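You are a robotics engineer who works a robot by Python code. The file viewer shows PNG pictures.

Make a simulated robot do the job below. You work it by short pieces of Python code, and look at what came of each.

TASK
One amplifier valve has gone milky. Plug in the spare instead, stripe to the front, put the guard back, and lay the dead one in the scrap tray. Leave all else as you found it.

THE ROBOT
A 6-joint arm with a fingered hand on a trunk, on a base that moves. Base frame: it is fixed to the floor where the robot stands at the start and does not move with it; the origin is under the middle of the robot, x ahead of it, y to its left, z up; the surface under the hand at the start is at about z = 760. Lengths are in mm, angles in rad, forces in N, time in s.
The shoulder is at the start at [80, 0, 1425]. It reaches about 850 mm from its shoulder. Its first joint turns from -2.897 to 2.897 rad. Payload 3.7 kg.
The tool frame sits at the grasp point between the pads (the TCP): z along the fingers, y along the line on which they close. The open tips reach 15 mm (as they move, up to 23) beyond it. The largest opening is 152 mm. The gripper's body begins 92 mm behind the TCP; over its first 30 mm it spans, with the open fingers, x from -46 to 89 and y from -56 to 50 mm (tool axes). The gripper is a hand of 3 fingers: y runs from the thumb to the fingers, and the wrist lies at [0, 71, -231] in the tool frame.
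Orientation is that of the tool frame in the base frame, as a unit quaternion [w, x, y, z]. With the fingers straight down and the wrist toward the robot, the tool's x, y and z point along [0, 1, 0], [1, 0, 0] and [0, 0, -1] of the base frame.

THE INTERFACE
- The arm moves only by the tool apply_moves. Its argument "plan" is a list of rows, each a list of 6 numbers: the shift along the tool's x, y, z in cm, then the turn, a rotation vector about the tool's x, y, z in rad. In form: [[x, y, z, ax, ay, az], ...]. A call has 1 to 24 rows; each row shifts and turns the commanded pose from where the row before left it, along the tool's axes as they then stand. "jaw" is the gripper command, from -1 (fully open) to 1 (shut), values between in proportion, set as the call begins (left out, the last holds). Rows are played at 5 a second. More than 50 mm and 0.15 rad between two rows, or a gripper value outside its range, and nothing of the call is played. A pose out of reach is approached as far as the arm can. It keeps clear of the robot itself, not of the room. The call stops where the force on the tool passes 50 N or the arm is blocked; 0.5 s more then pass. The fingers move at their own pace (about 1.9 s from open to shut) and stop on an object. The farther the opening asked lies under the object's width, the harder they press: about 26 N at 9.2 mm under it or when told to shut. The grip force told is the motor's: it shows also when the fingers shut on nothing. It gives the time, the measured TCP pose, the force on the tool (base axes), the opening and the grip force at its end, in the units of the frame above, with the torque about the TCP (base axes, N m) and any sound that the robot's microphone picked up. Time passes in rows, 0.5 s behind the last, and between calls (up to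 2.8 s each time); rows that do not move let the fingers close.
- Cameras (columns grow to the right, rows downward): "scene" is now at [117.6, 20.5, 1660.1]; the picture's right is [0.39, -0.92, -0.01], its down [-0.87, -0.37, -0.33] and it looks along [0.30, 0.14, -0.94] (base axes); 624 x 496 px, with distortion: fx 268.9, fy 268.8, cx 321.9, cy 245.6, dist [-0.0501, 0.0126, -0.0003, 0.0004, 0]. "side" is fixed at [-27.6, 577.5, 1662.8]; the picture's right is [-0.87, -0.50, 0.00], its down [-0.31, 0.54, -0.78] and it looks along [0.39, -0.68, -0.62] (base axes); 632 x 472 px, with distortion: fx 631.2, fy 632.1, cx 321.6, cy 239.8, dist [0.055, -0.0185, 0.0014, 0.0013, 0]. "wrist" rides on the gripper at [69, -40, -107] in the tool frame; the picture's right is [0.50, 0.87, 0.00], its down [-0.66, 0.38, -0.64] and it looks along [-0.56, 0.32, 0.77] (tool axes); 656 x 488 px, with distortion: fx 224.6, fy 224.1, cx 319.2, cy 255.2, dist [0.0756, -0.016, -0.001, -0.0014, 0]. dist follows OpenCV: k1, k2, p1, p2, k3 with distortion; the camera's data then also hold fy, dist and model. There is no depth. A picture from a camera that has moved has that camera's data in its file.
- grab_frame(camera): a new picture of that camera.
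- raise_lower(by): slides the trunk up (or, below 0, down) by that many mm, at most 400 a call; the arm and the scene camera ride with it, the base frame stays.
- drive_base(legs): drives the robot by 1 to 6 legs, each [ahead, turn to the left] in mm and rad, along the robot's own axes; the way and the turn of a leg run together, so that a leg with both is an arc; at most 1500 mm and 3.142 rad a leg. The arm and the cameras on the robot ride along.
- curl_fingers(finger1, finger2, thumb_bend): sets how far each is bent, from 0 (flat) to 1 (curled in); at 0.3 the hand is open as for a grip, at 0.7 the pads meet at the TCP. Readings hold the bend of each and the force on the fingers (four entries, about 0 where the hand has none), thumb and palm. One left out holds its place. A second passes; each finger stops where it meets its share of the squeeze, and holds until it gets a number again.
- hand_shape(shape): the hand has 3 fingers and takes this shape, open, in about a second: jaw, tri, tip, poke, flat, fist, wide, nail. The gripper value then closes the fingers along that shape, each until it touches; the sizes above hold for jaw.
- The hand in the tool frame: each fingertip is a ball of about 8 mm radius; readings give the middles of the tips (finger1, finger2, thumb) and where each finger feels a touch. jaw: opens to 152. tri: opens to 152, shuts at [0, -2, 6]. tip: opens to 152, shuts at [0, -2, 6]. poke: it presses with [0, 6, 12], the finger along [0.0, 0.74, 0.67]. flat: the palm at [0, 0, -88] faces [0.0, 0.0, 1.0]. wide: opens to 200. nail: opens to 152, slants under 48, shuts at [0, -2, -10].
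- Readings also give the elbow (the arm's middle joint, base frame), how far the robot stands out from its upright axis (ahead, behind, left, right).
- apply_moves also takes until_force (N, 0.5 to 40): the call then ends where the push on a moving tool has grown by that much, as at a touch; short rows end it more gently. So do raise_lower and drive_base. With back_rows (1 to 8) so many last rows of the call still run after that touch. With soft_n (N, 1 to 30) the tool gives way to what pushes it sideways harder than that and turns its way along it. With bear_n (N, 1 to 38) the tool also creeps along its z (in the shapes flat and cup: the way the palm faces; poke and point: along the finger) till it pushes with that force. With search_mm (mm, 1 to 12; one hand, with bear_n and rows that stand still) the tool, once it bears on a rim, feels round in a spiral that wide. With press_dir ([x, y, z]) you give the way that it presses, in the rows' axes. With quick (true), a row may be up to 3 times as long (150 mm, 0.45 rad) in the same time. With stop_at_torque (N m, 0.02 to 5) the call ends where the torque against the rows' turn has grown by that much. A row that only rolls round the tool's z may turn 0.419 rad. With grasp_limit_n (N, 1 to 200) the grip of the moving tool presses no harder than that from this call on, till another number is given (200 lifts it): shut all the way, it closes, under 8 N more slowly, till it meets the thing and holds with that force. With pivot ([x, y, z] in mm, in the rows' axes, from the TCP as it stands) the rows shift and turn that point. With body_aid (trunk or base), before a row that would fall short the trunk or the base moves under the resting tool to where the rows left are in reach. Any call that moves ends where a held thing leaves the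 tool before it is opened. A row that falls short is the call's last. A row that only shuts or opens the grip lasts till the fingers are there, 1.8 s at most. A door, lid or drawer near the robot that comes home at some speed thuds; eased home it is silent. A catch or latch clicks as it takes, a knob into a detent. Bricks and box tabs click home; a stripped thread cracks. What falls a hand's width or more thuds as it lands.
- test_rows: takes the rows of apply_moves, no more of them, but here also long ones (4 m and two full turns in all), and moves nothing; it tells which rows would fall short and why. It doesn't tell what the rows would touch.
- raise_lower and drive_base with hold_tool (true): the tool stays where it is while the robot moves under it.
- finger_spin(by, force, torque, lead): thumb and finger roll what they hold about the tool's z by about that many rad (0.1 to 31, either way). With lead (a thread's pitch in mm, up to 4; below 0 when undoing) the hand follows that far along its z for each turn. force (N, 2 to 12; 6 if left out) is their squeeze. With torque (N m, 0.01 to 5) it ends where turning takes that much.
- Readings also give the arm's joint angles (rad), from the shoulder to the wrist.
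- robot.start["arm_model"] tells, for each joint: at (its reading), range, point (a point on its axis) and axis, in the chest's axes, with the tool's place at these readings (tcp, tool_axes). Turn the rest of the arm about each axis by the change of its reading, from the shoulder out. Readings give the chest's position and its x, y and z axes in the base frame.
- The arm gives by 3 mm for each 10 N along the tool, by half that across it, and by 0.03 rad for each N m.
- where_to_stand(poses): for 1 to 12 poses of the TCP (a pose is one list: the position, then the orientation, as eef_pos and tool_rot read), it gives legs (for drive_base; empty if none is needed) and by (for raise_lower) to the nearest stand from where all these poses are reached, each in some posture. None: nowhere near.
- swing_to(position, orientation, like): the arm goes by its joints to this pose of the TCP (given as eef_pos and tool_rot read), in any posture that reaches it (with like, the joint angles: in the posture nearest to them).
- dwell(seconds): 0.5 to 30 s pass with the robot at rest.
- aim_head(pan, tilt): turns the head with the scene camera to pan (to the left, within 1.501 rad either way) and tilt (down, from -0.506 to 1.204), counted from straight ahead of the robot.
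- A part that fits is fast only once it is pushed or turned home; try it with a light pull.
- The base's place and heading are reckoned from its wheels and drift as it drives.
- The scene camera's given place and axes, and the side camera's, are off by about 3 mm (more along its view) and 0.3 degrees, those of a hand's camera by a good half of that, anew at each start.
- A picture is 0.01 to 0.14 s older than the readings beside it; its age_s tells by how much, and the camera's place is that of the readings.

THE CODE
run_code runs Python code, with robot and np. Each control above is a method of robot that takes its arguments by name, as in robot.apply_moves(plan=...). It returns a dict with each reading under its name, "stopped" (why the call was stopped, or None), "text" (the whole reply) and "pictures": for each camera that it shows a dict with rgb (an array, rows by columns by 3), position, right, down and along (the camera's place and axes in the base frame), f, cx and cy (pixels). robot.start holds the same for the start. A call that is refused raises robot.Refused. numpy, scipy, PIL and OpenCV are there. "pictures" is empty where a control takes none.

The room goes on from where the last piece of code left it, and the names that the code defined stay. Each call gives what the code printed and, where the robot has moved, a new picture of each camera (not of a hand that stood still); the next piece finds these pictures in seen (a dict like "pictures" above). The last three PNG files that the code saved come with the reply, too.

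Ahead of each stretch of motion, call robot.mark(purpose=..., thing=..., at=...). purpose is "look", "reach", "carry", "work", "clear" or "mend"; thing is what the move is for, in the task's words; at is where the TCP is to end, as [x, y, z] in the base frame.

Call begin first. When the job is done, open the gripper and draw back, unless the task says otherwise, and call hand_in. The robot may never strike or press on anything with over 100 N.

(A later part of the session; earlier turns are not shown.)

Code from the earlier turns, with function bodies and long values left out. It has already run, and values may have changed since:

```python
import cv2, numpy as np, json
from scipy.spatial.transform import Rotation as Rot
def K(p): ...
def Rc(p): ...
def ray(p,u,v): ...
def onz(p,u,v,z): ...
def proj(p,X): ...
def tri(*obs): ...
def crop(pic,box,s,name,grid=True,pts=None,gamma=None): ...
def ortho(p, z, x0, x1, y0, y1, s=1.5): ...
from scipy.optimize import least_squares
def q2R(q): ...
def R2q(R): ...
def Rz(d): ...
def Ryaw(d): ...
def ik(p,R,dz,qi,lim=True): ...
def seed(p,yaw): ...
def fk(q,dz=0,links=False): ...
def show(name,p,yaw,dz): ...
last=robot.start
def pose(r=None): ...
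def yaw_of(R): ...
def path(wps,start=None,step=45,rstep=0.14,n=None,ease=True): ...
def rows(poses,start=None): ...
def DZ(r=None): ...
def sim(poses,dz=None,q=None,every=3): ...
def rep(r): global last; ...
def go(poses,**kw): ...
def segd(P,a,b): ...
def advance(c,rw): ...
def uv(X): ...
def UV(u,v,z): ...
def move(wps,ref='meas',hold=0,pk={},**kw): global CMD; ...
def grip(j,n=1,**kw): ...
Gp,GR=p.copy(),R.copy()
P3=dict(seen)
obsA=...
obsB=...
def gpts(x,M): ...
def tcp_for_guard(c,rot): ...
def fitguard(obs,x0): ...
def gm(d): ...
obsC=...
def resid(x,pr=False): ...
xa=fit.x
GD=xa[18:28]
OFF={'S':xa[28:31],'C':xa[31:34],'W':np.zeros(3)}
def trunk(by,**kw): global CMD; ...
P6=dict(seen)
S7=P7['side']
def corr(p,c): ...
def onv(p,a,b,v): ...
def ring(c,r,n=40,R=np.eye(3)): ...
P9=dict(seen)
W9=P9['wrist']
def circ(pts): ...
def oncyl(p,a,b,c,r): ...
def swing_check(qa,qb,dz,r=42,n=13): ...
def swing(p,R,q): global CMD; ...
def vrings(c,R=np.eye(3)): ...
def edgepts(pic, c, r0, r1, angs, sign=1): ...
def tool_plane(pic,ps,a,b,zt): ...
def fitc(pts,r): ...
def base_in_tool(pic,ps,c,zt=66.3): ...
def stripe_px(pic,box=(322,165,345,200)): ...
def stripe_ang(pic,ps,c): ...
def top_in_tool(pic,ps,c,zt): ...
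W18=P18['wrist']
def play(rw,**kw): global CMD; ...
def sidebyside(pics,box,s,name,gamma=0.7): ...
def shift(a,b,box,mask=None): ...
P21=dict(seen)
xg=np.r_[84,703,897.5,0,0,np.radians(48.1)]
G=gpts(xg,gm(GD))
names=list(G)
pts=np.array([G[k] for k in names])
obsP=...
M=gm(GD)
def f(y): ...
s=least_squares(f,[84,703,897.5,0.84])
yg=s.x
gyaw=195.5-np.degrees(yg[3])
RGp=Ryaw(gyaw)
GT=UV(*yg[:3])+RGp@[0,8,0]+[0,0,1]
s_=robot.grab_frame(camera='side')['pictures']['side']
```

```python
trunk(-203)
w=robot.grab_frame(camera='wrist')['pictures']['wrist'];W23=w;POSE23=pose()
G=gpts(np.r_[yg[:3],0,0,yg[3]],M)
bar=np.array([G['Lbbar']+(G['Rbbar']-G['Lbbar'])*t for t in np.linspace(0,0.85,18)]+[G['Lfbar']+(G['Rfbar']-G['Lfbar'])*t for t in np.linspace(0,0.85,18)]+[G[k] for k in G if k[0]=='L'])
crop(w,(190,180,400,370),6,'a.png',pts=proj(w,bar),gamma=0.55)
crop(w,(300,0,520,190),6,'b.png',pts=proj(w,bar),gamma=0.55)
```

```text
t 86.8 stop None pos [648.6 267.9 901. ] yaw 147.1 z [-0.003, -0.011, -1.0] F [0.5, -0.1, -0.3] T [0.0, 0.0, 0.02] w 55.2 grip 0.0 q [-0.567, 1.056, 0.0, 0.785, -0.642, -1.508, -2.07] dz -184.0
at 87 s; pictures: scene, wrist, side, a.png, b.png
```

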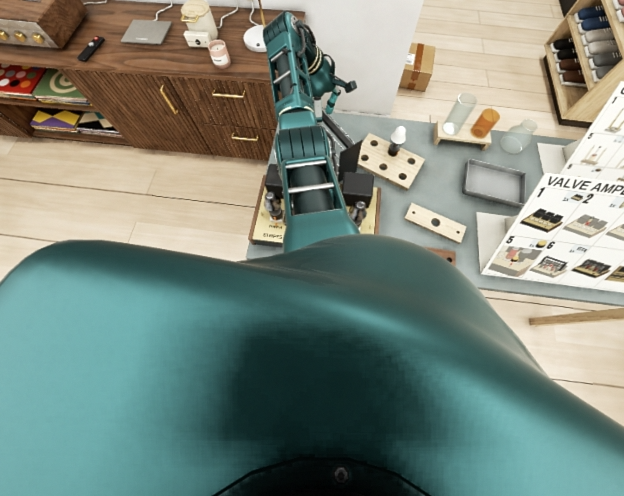

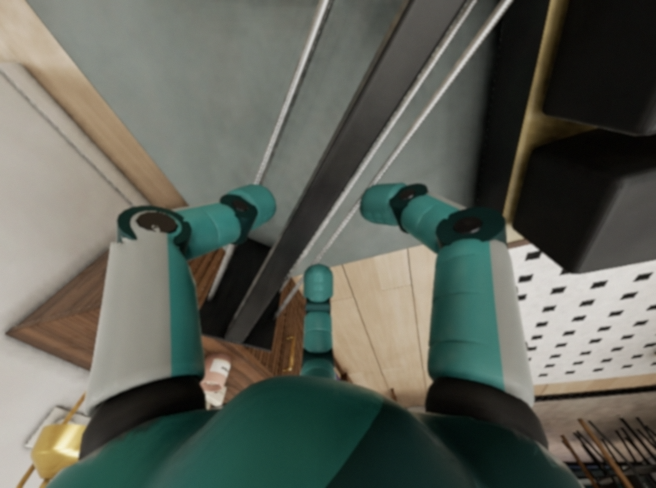

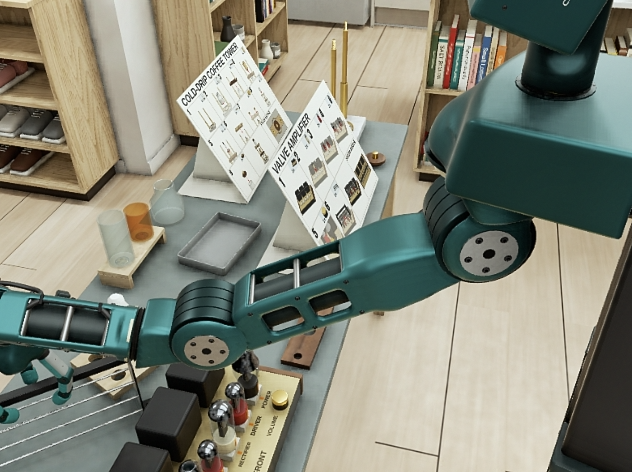

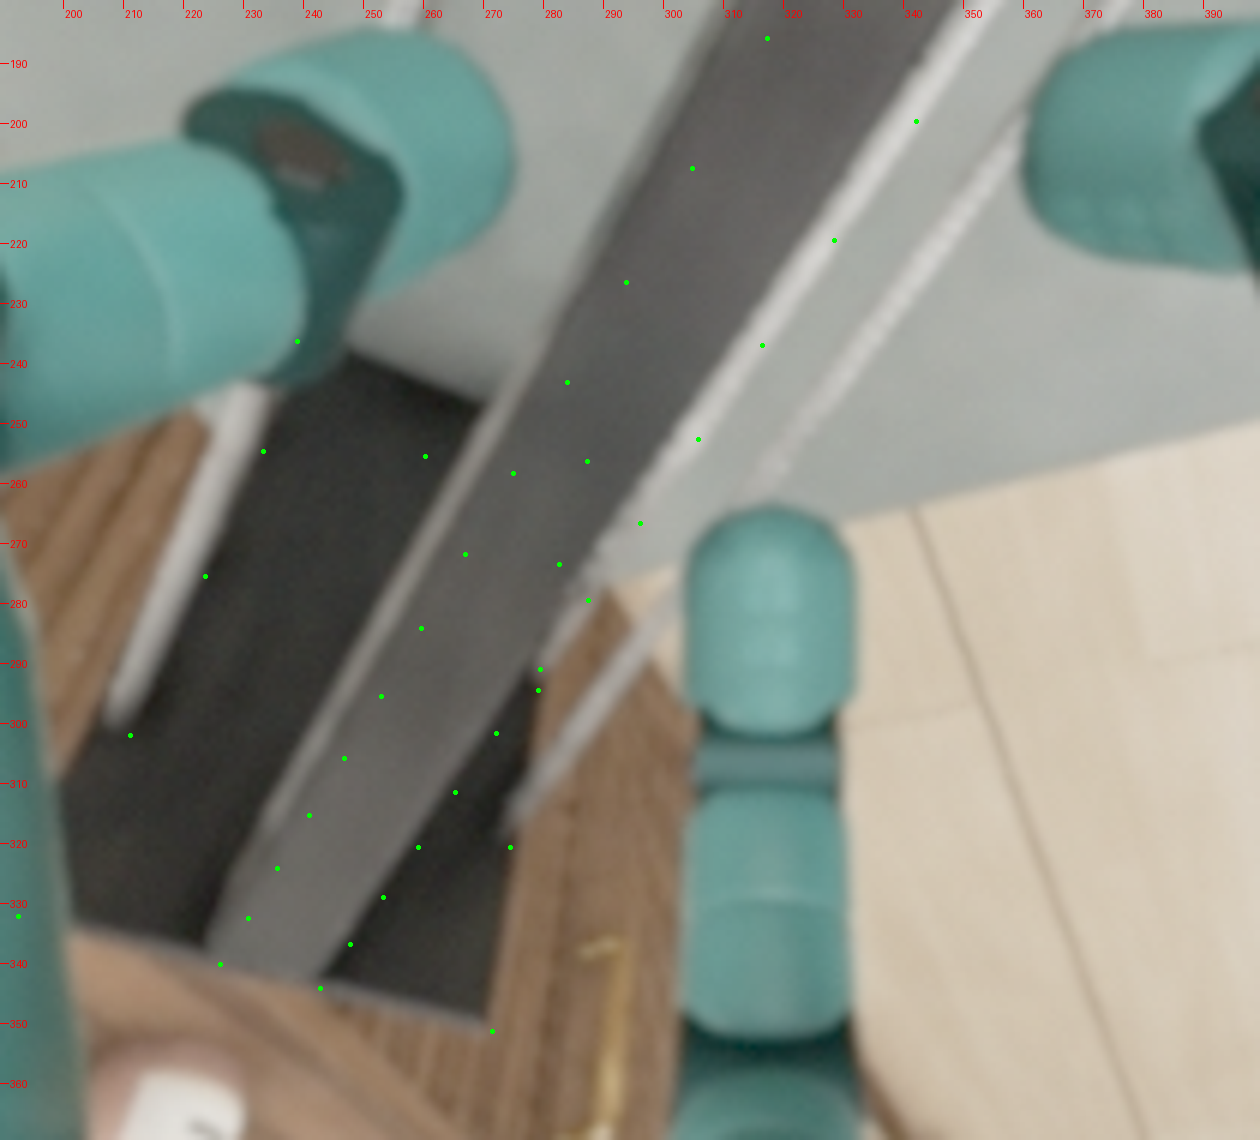

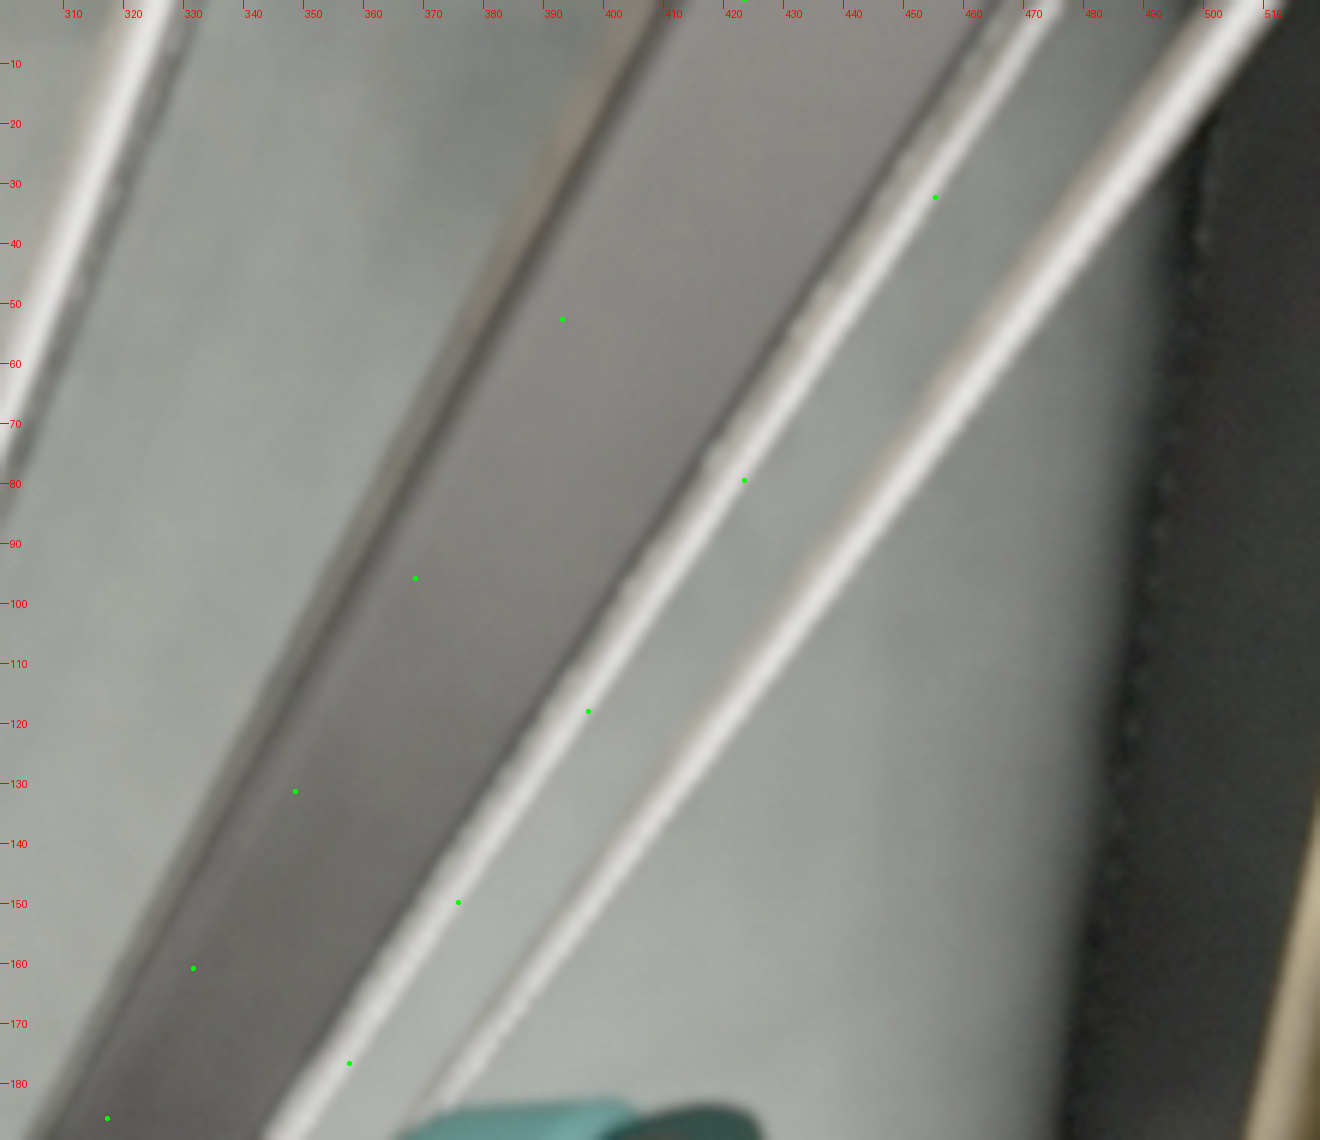

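```python
for zt in (0,1.5,3):
    print(zt,'front',[tool_plane(W23,POSE23,*a,zt)[:2].round(1).tolist() for a in [(466,0),(344,189),(240,343)]],'back',[tool_plane(W23,POSE23,*a,zt)[:2].round(1).tolist() for a in [(410,0),(308,189),(223.5,339)]])
print('model centre in tool',POSE23[1].T@(UV(*yg[:3])-POSE23[0]))
crop(P3['wrist'],(190,180,400,370),6,'a.png',gamma=0.55)
crop(P3['wrist'],(300,0,520,190),6,'b.png',gamma=0.55)
```

```text
0 front [[102.3, -7.0], [33.7, -5.9], [-136.5, -5.2]] back [[93.9, -22.2], [24.7, -21.5], [-136.5, -20.0]]
1.5 front [[102.7, -6.5], [33.2, -5.4], [-139.4, -4.7]] back [[94.2, -21.9], [24.1, -21.3], [-139.4, -19.7]]
3 front [[103.2, -6.1], [32.7, -4.9], [-142.2, -4.2]] back [[94.6, -21.7], [23.5, -21.0], [-142.2, -19.4]]
model centre in tool [  0.21 -10.2    1.58]
at 87 s; pictures: a.png, b.png
```

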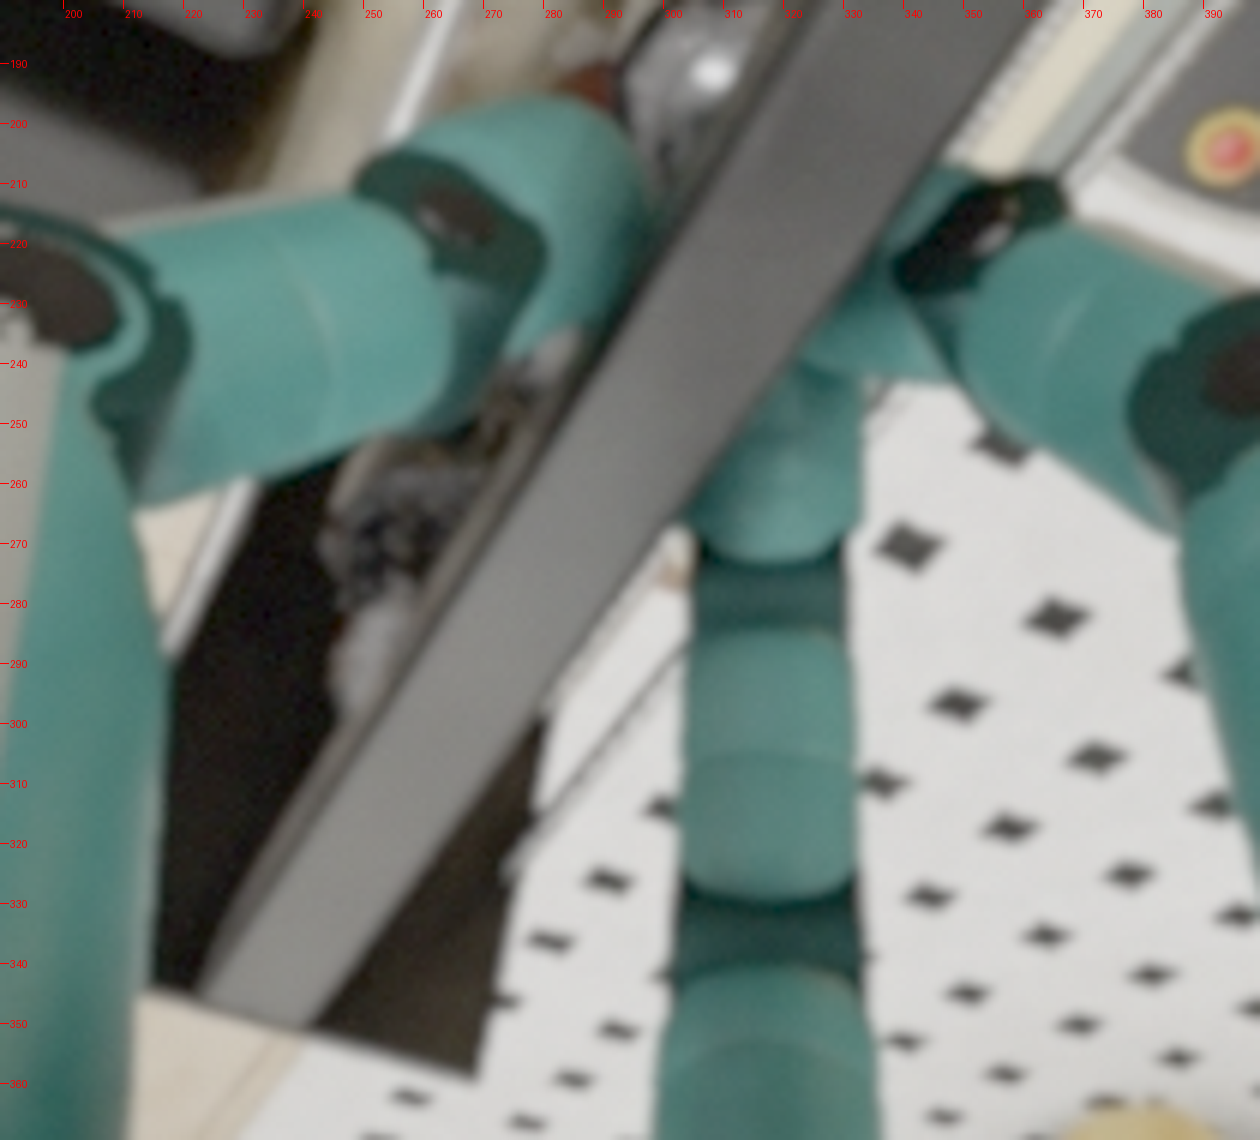

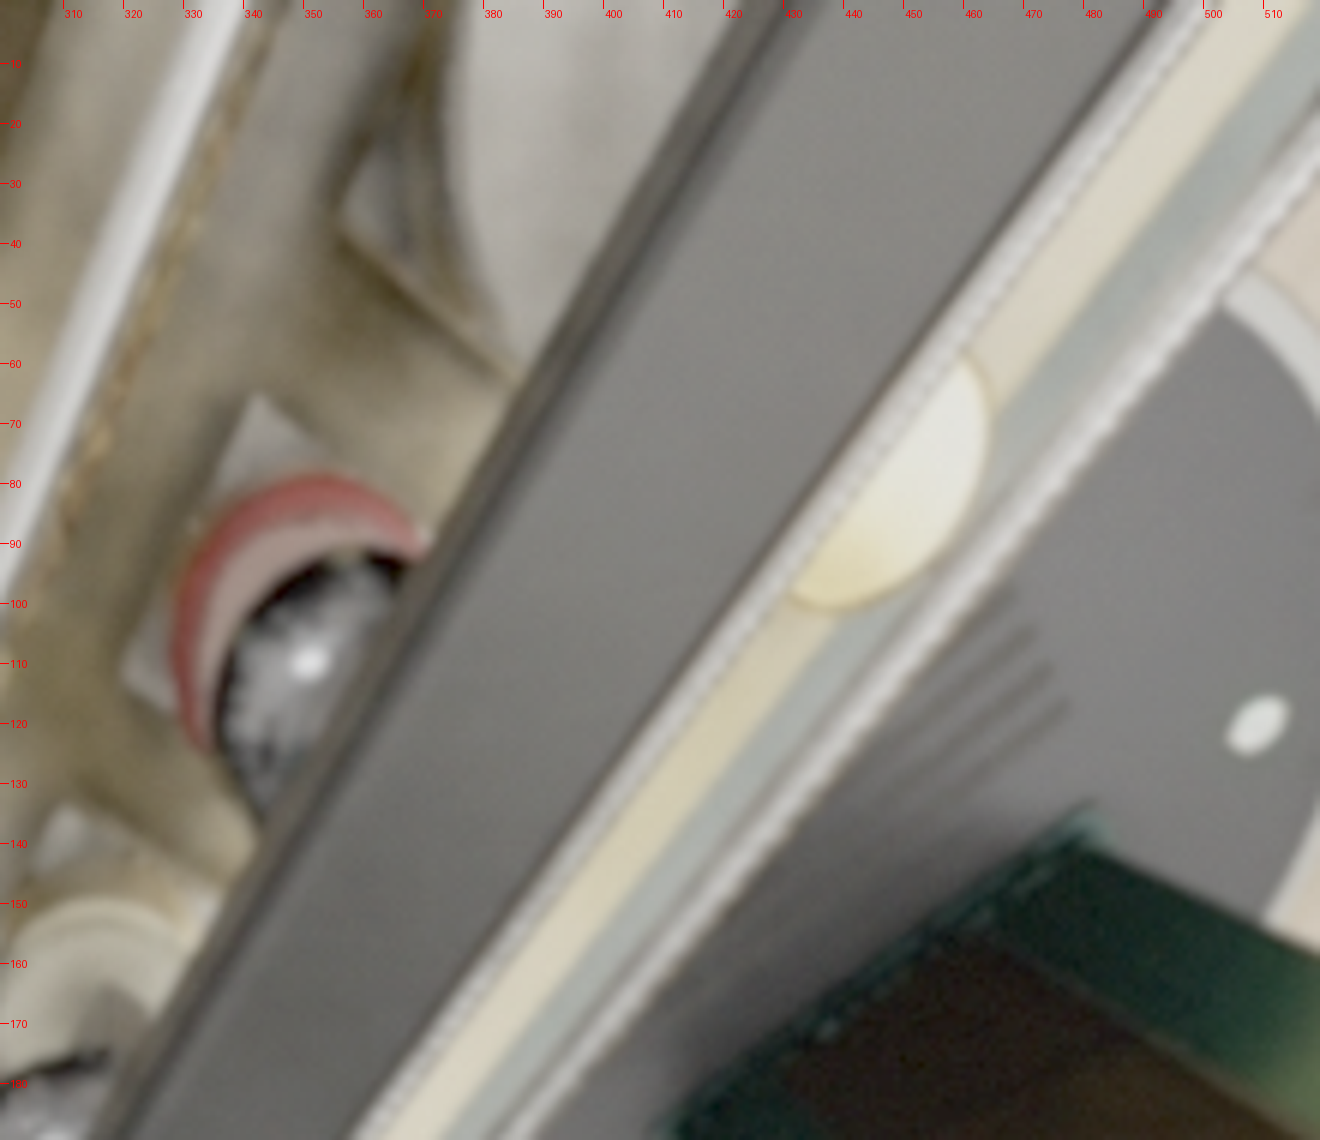

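```python
for zt in (-2,-4,-6,-8):
    print(zt,'front',[tool_plane(P3['wrist'],(Gp,GR),*a,zt)[:2].round(1).tolist() for a in [(493,0),(359,189),(240,351)]],'back',[tool_plane(P3['wrist'],(Gp,GR),*a,zt)[:2].round(1).tolist() for a in [(431,0),(320,189),(221.5,346)]])
```

```text
-2 front [[103.5, 0.6], [36.5, 1.2], [-147.9, 0.4]] back [[94.5, -15.6], [27.0, -15.3], [-146.7, -16.8]]
-4 front [[102.8, -0.1], [37.1, 0.4], [-143.8, -0.4]] back [[94.0, -16.1], [27.8, -15.8], [-142.7, -17.3]]
-6 front [[102.1, -0.9], [37.6, -0.3], [-139.8, -1.1]] back [[93.5, -16.5], [28.5, -16.2], [-138.6, -17.7]]
-8 front [[101.4, -1.6], [38.2, -1.1], [-135.7, -1.9]] back [[92.9, -17.0], [29.3, -16.7], [-134.6, -18.1]]
at 87 s; pictures: none, as the robot has not moved
```

```python
p,R=pose()
tgt=p+R@[-1.6,-5,0];tgt[2]=900.3
robot.mark(purpose='reach',thing='guard',at=tgt.round(1).tolist())
move([(tgt,Ryaw(147.5))],pk=dict(n=1),hold=8,jaw=1.0,grasp_limit_n=15)
print(last['fingertips'],last.get('touch'),last['finger forces'],last.get('mean force'))
```

```text
t 89.8 stop None pos [654.3 265.3 899.1] yaw 147.5 z [-0.007, 0.001, -1.0] F [-0.2, 0.8, 0.8] T [-0.01, 0.02, -0.01] w 16.7 grip 14.6 q [-0.553, 1.061, 0.0, 0.77, -0.625, -1.484, -2.075] dz -184.0
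   rows 9 cmd [651.8 266.  899.3] 147.7 snd []
[[7.1, 4.6, 4.1], [-5.4, 4.0, 4.6], [0.0, -22.8, 5.8]] [[4.4, -1.2, 4.5], [-4.1, -0.5, 4.4], [0.1, -17.3, 6.0]] [9.6, 13.3, 0.1, 0.0, 15.3, 0.0] [0.06, 0.75, 0.02]
at 90 s; pictures: scene, wrist, side
```

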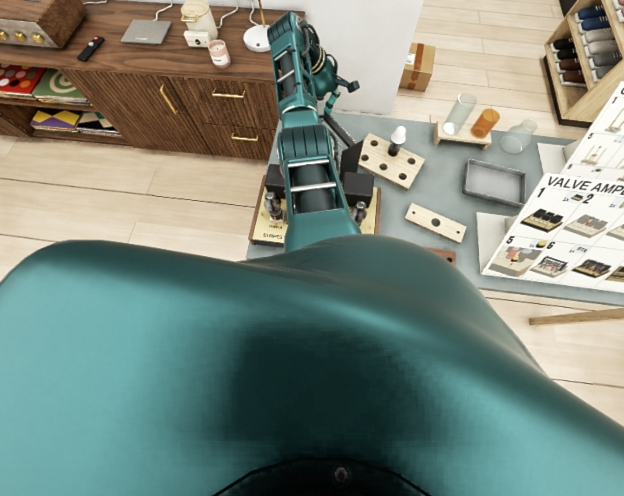

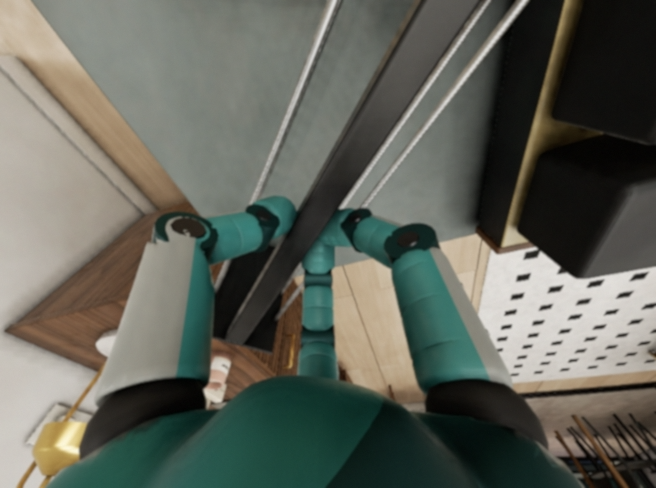

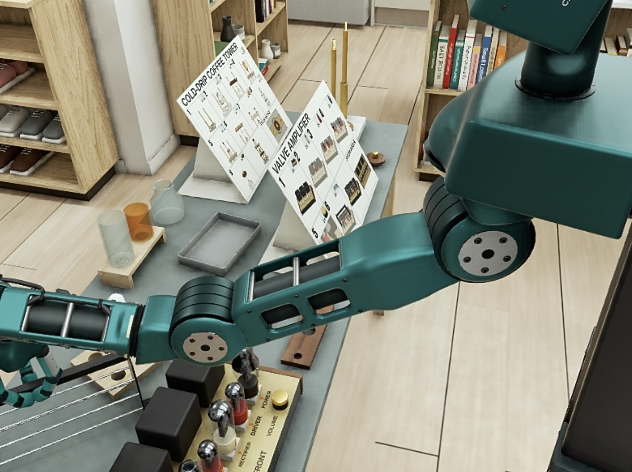

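```python
P24=dict(seen);POSE24=pose()
robot.mark(purpose='carry',thing='guard',at=[377,160,957])
trunk(20)
print(last['fingertips'],last.get('touch'),last['finger forces'])
w=robot.grab_frame(camera='wrist')['pictures']['wrist']
sidebyside([P24['wrist'],w],(205,230,315,365),6,'a.png',gamma=0.5)
```

```text
t 90.8 stop None pos [655.3 265.1 919.8] yaw 147.5 z [-0.011, 0.003, -1.0] F [-1.3, -0.8, -4.4] T [0.01, 0.03, -0.03] w 16.9 grip 15.0 q [-0.552, 1.065, 0.0, 0.784, -0.621, -1.499, -2.086] dz -164.0
[[5.9, 3.4, 3.7], [-5.9, 2.9, 4.9], [0.0, -23.4, 6.0]] [None, [-4.1, -0.1, 4.8], [-0.2, -18.0, 4.9]] [0.0, 15.4, 0.1, 0.0, 15.4, 0.0]
at 91 s; pictures: scene, wrist, side, a.png
```

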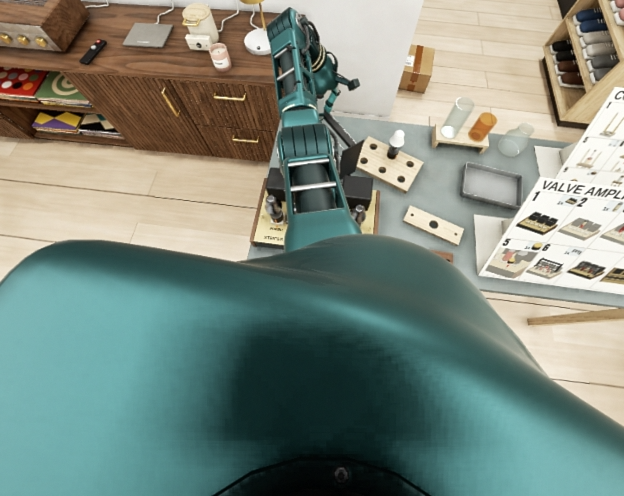

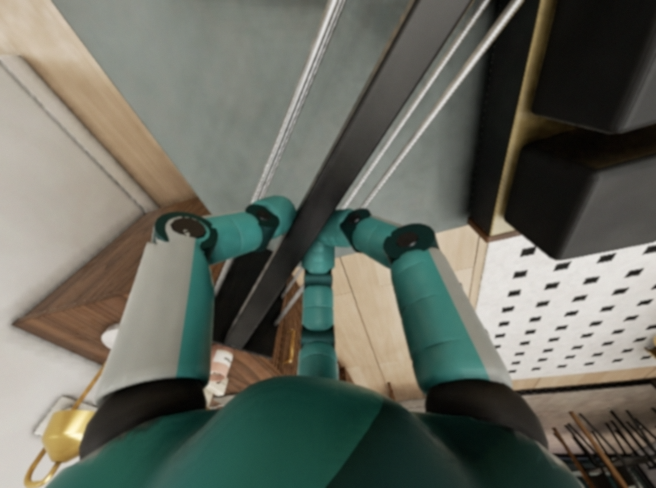

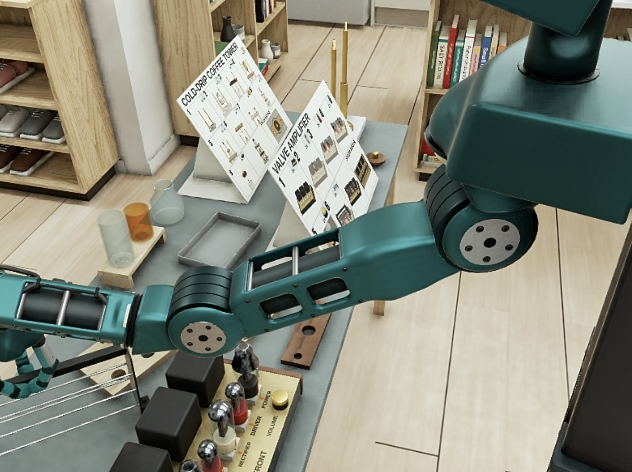

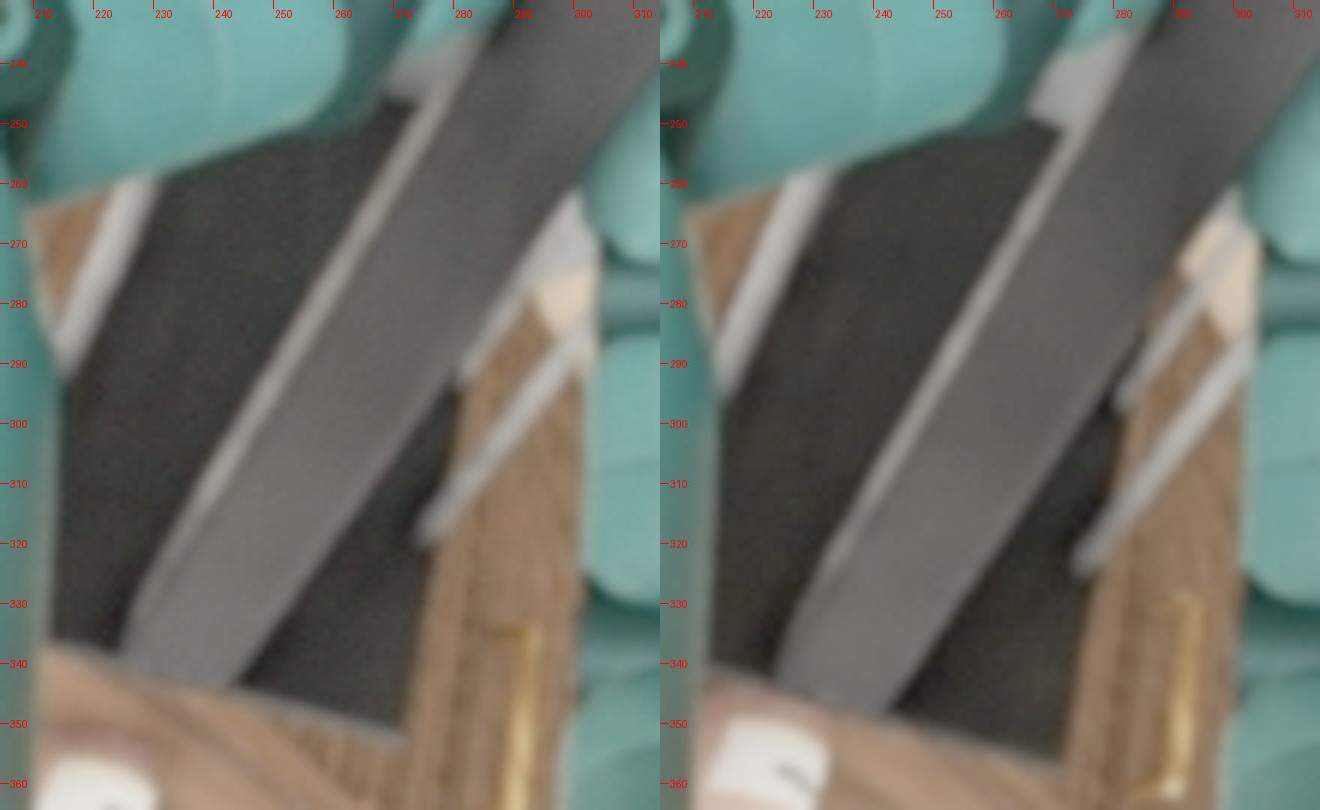

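```python
W25=w;POSE25=pose()
trunk(185)
w=robot.grab_frame(camera='wrist')['pictures']['wrist']
print('slip',shift(W25,w,(222,325,275,362)),last['finger forces'])
RGs=Ryaw(195.5);GH=UV(54.5,405,1088)
move([(np.array([520,215,1103.]),Ryaw(171)),(GH,RGs)],ref='cmd',pk=dict(step=19,rstep=0.06))
print(last['fingertips'],last.get('touch'),last['finger forces'])
```

```text
t 93.8 stop None pos [ 654.2  265.3 1104. ] yaw 147.6 z [-0.006, -0.001, -1.0] F [-0.8, 1.0, -4.4] T [0.03, 0.0, 0.01] w 16.9 grip 14.9 q [-0.559, 1.04, 0.0, 0.822, -0.628, -1.513, -2.093] dz 21.0
slip (0.8662, np.float64(-4.0), np.float64(1.9)) [0.1, 15.3, 0.0, 0.0, 15.4, 0.1]
t 98.2 stop None pos [ 379.1  159.6 1089.9] yaw 195.4 z [-0.002, 0.001, -1.0] F [0.7, 0.5, -4.6] T [0.01, 0.04, -0.01] w 16.9 grip 15.2 q [-0.616, 0.145, 0.0, 2.471, -0.244, -1.918, -2.964] dz 21.0
   rows 17 cmd [ 375.7  160.7 1088. ] 195.5 snd []
[[5.6, 3.0, 3.9], [-5.9, 2.9, 4.9], [0.0, -23.4, 6.0]] [None, [-2.2, 0.3, 4.6], [-0.1, -17.6, 5.8]] [0.0, 16.2, 0.1, 0.0, 15.3, 0.0]
at 98 s; pictures: scene, wrist, side
```

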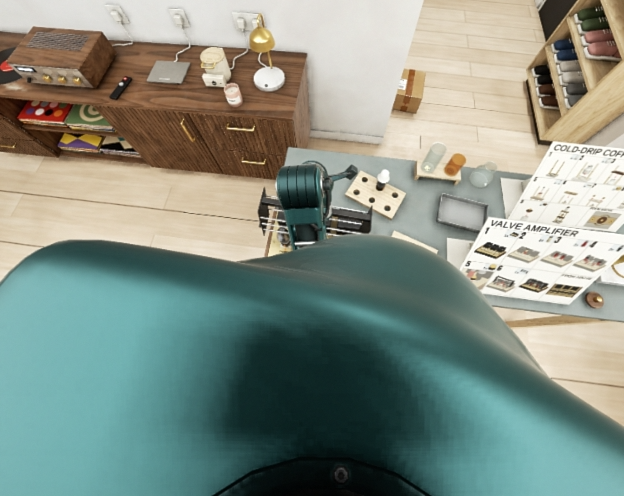

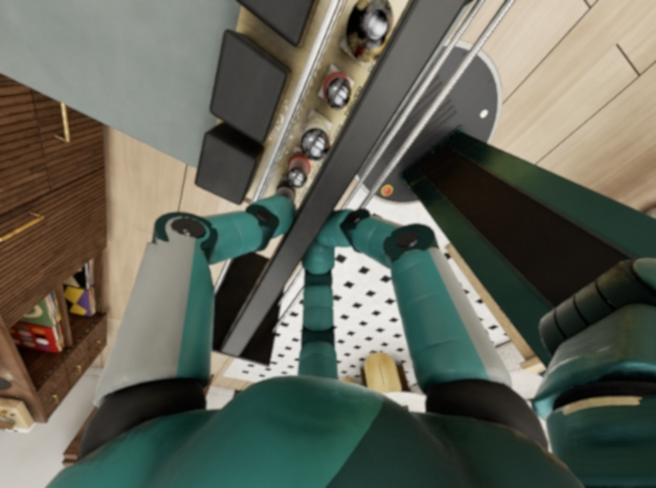

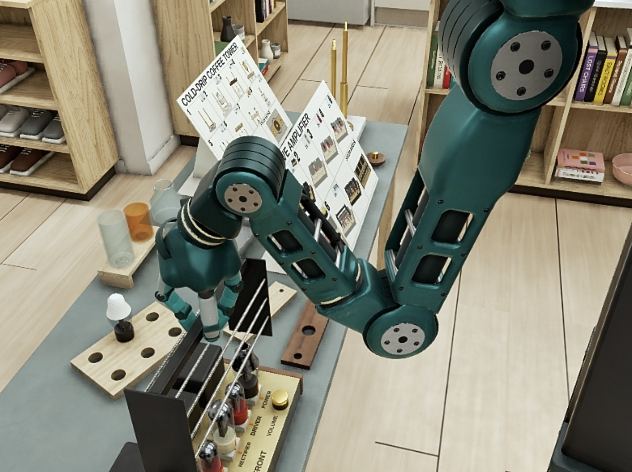

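```python
P26=dict(seen);POSE26=pose()
xg=np.r_[54.5,415,1089,0,0,0];G=gpts(xg,M);pts=np.array(list(G.values()))
crop(P26['side'],(115,250,290,472),5,'a.png',gamma=0.55)
crop(P26['scene'],(250,175,385,245),10,'b.png',gamma=0.6)
crop(P26['wrist'],(200,240,315,372),8,'c.png',gamma=0.5)
```

```text
at 98 s; pictures: a.png, b.png, c.png
```

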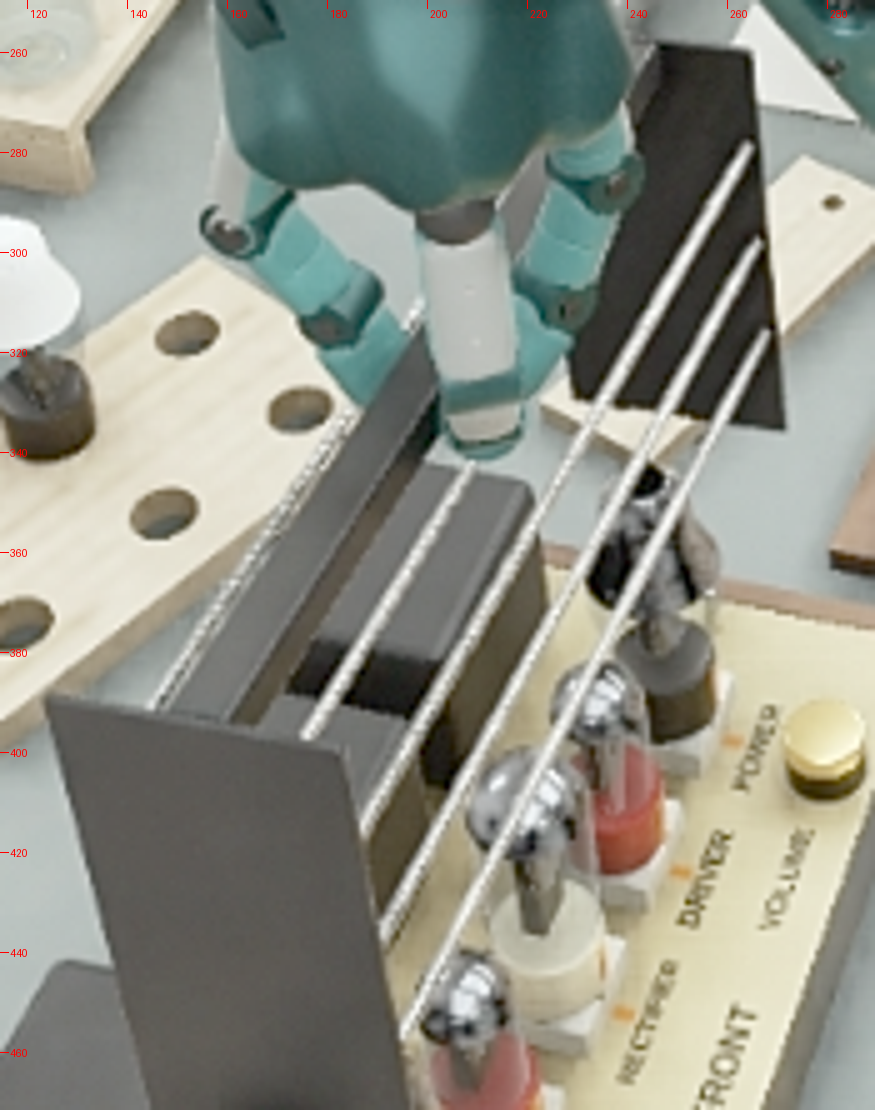

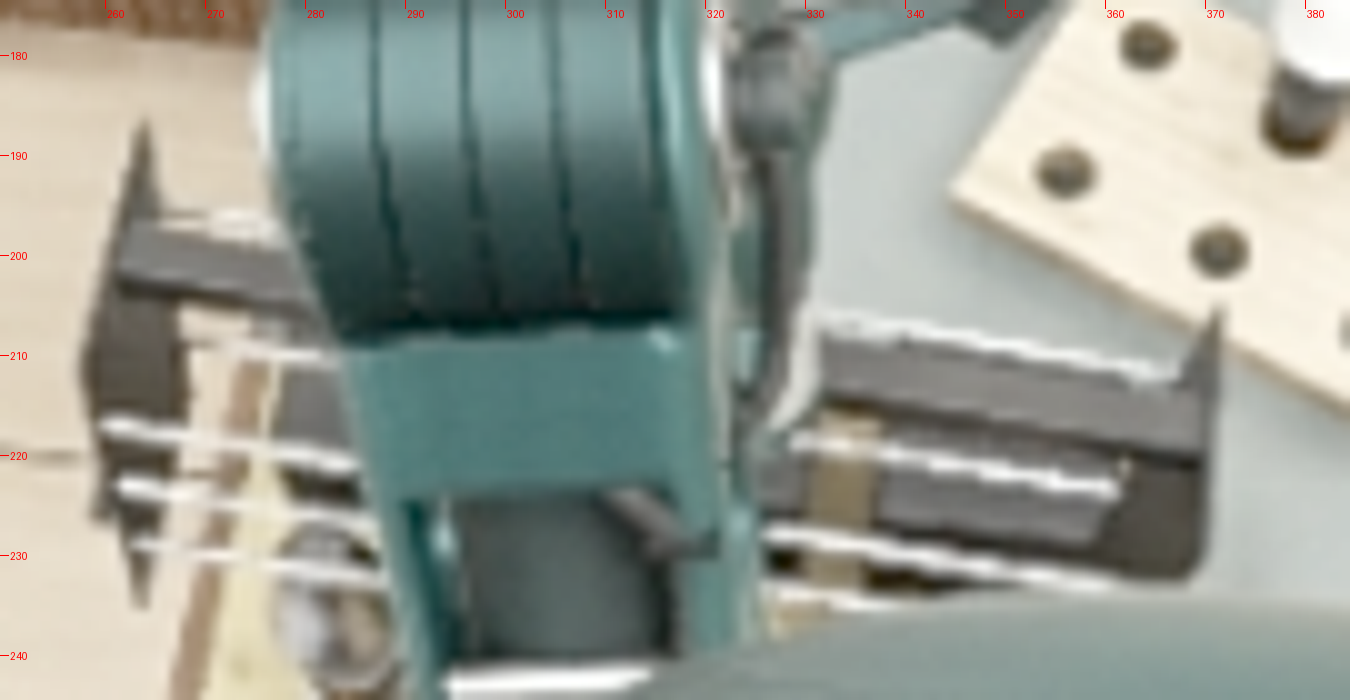

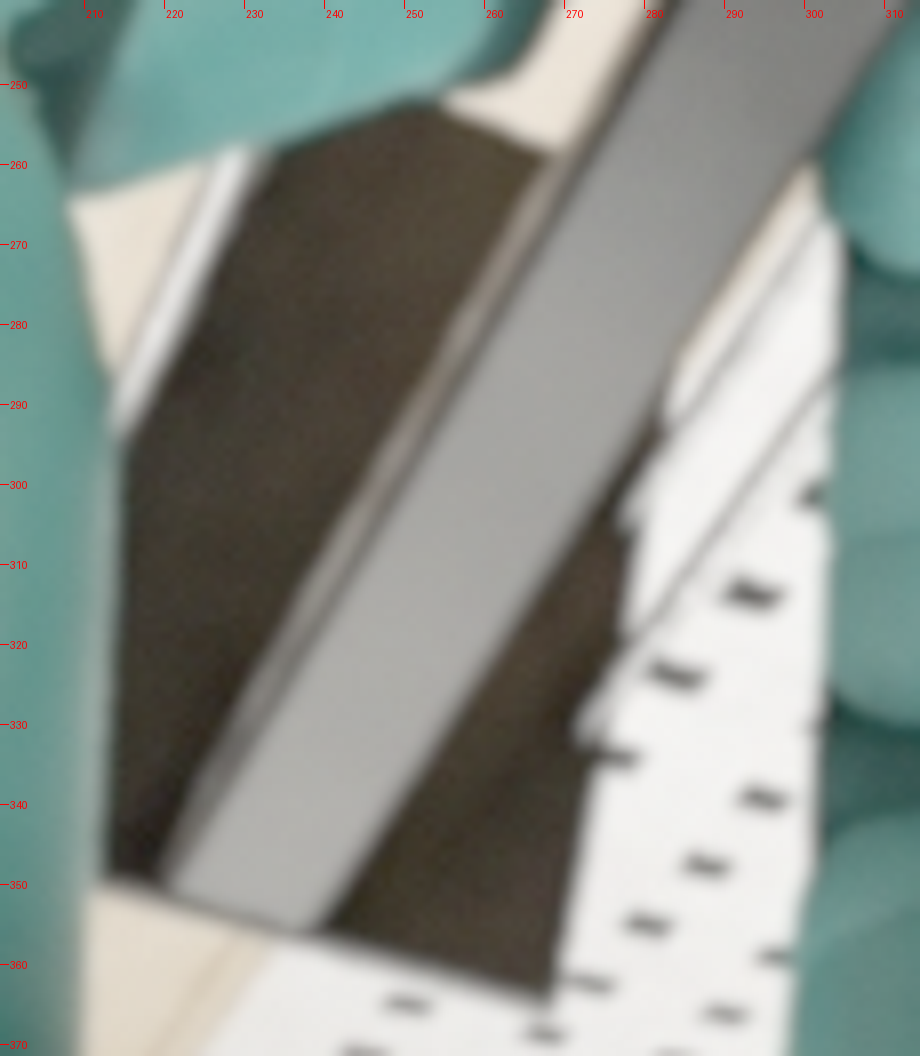

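```python
obsD=[('S',P26['side'],{'Rft':(265,260),'Rfb':(272,335.3),'Rbb':(229.3,329),'Lbt':(123.5,389.5),'Lft':(182.5,399.5),'Rf1':(264.3,278.5),'Rf2':(266.3,297.5),'Rf3':(268,316)}),
('C',P26['scene'],{'Lbt':(264,186),'Lft':(257.5,211),'Lfb':(263.5,235.5),'Rbt':(371.5,205),'Rft':(369.5,231),'Lf1':(259.7,217),'Lf2':(261.3,223),'Lf3':(263,228.7)}),
('W',P26['wrist'],{'Lft':(268.7,365.5),'Lbbar':(220.5,352),'Lfbar':(239.5,356.5),'Lf1':(272.5,332),'Lf2':(277.5,305)})]
obsC[1][2].pop('Rfb',None)
STATES=[obsA,obsB,obsC,obsP,obsD];X0=[xa[:6],xa[6:12],xa[12:18],np.r_[yg[:3],0,0,yg[3]],np.r_[54.5,415,1089,0,0,0]]
def camfix(p,c,cal):
    k={'S':0,'C':6,'W':12}[c];t=cal[k:k+3];r=cal[k+3:k+6]/1000
    q=dict(p);Rm=Rc(p);q['position']=np.array(p['position'])+Rm.T@t;Rn=Rot.from_rotvec(r).as_matrix()@Rm
    q['right'],q['down'],q['along']=Rn;return q
def bundle(STATES,X0,flat=(0,3),d0=None,c0=None):
    n=len(STATES)
    def res(x,pr=False):
        Mm=gm(x[6*n:6*n+10]);cal=x[6*n+10:];r=[]
        for i,ob in enumerate(STATES):
            G=gpts(x[6*i:6*i+6],Mm)
            for c,p,d in ob:
                e=proj(camfix(p,c,cal),np.array([G[k] for k in d]))-np.array(list(d.values()));r+=list(e.ravel()/(0.6 if c!='W' else 1.0))
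                if pr:
                    for k,ee in zip(d,e):
                        if np.linalg.norm(ee)>1.6: print('  out',i,c,k,ee)
            if i in flat: r+=list(x[6*i+3:6*i+5]*1000)
        sg=np.array([3,3,5,5,5,5]*2+[1.7,1.7,2.5,3,3,3.]);return np.r_[r,cal/sg]
    s=least_squares(res,np.r_[np.concatenate(X0),GD if d0 is None else d0,np.zeros(18) if c0 is None else c0],loss='soft_l1',x_scale=np.r_[[1,1,1,.005,.005,.005]*n,np.ones(28)]);res(s.x,True)
    return [s.x[6*i:6*i+6] for i in range(n)],s.x[6*n:6*n+10],s.x[6*n+10:]
XS,GD2,CAL=bundle(STATES,X0)
for xx in XS: print(xx[:3],np.degrees(xx[3:]))
print(GD2,CAL)
M2=gm(GD2);GA=gpts(XS[0],M2);GN=gpts(XS[4],M2)
for k in ('Rhole','Lhole'): print(k,uv(GA[k]),uv(GN[k]),uv(GN[k]-GA[k]))
print('tcp',uv(pose()[0]))
```

```text
out 0 W Rbb [-1.67  0.07]
  out 1 S Lbt [1.11 1.61]
  out 3 W Lf1 [1.13 1.22]
[ 53.79 414.01 953.31] [-0.  0.  0.]
[ 53.17 413.04 999.56] [-3.31  1.26 -0.16]
[  84.97  694.99 1109.17] [-3.82 -1.89 47.45]
[ 75.88 702.64 899.56] [-0.01  0.   47.91]
[  48.57  418.13 1090.66] [2.77 5.36 0.2 ]
[137.52  35.54 142.81  32.24  32.03  67.5  103.     7.55 148.66 135.22] [-1.13 -0.63 -4.53 -2.22  0.37 -3.7  -0.33  0.29 -1.18  0.06 -2.04  3.03  0.31 -0.44  0.73  1.07 -0.62 -1.27]
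Rhole [-94.86 414.01 818.08] [-86.79 410.76 942.32] [  8.07  -3.25 124.23]
Lhole [202.47 414.04 818.1 ] [209.24 412.47 970.08] [  6.77  -1.56 151.98]
tcp [  52.49  407.96 1089.9 ]
at 98 s; pictures: none, as the robot has not moved
```

```python
p,R=pose()
R1=Rz(0.33)@R;t1=UV(44.6,410.5,988)
robot.mark(purpose='carry',thing='guard',at=UV(57.7,403.8,952.6).round(1).tolist())
move([(np.r_[t1[:2],1068],R1),(t1,R1)],pk=dict(step=11),hold=1)
print(uv(pose()[0]),last['fingertips'],last.get('touch'),last['finger forces'])
```

```text
t 100.7 stop None pos [381.2 152.9 987.2] yaw 195.4 z [-0.003, -0.0, -1.0] F [0.5, 0.4, -4.2] T [-0.01, 0.04, 0.0] w 16.9 grip 14.9 q [-0.578, -0.072, 0.0, 2.236, -0.206, -1.471, -2.89] dz 21.0
   rows 12 cmd [380.4 153.7 986.1] 195.8 snd []
[ 45.47 408.2  987.2 ] [[5.6, 3.0, 3.9], [-5.9, 2.9, 4.9], [0.0, -23.4, 6.0]] [None, [-3.5, -0.2, 4.9], [0.6, -18.0, 5.8]] [0.0, 16.1, 0.1, 0.0, 15.2, 0.0]
at 101 s; pictures: scene, wrist, side
```

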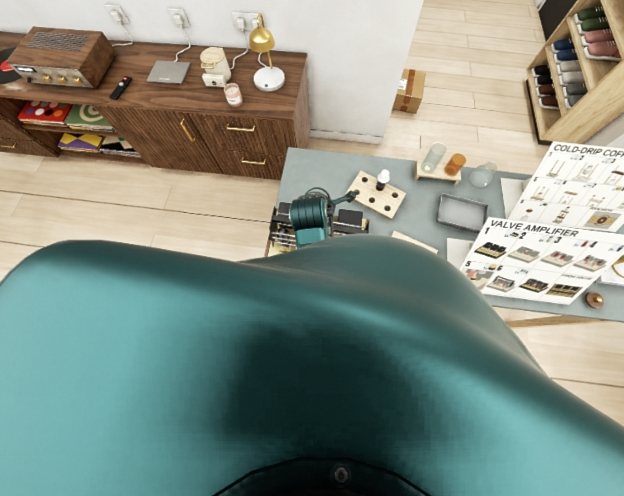

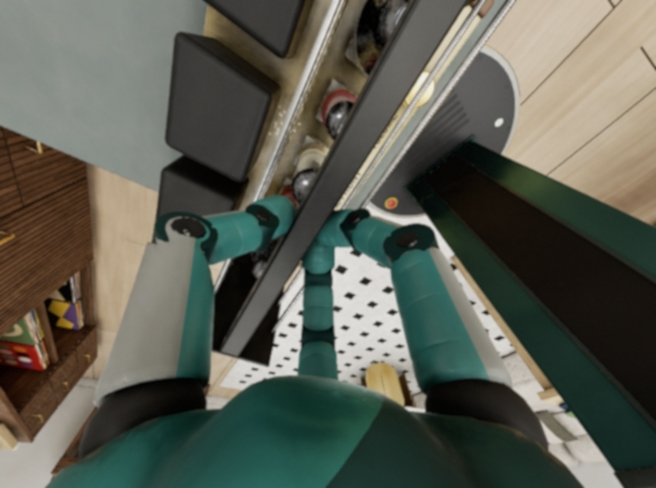

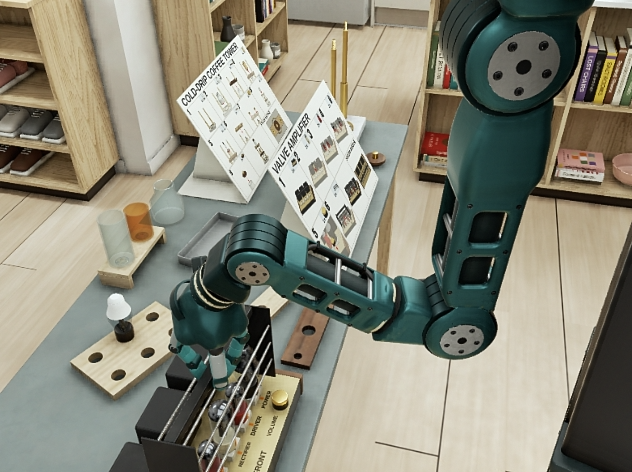

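```python
P27=dict(seen);POSE27=pose()
xg=XS[4].copy();xg[:3]+=uv(POSE27[0]-POSE26[0]);xg[5]-=np.radians(0.33)
G=gpts(xg,M2);pts=np.array(list(G.values()))
crop(P27['side'],(225,300,290,410),9,'a.png',gamma=0.55,pts=proj(camfix(P27['side'],'S',CAL),pts))
crop(P27['scene'],(252,195,382,258),10,'b.png',gamma=0.6,pts=proj(camfix(P27['scene'],'C',CAL),pts))
crop(P27['wrist'],(200,240,315,372),8,'c.png',gamma=0.5,pts=proj(camfix(P27['wrist'],'W',CAL),pts))
```

```text
at 101 s; pictures: a.png, b.png, c.png
```

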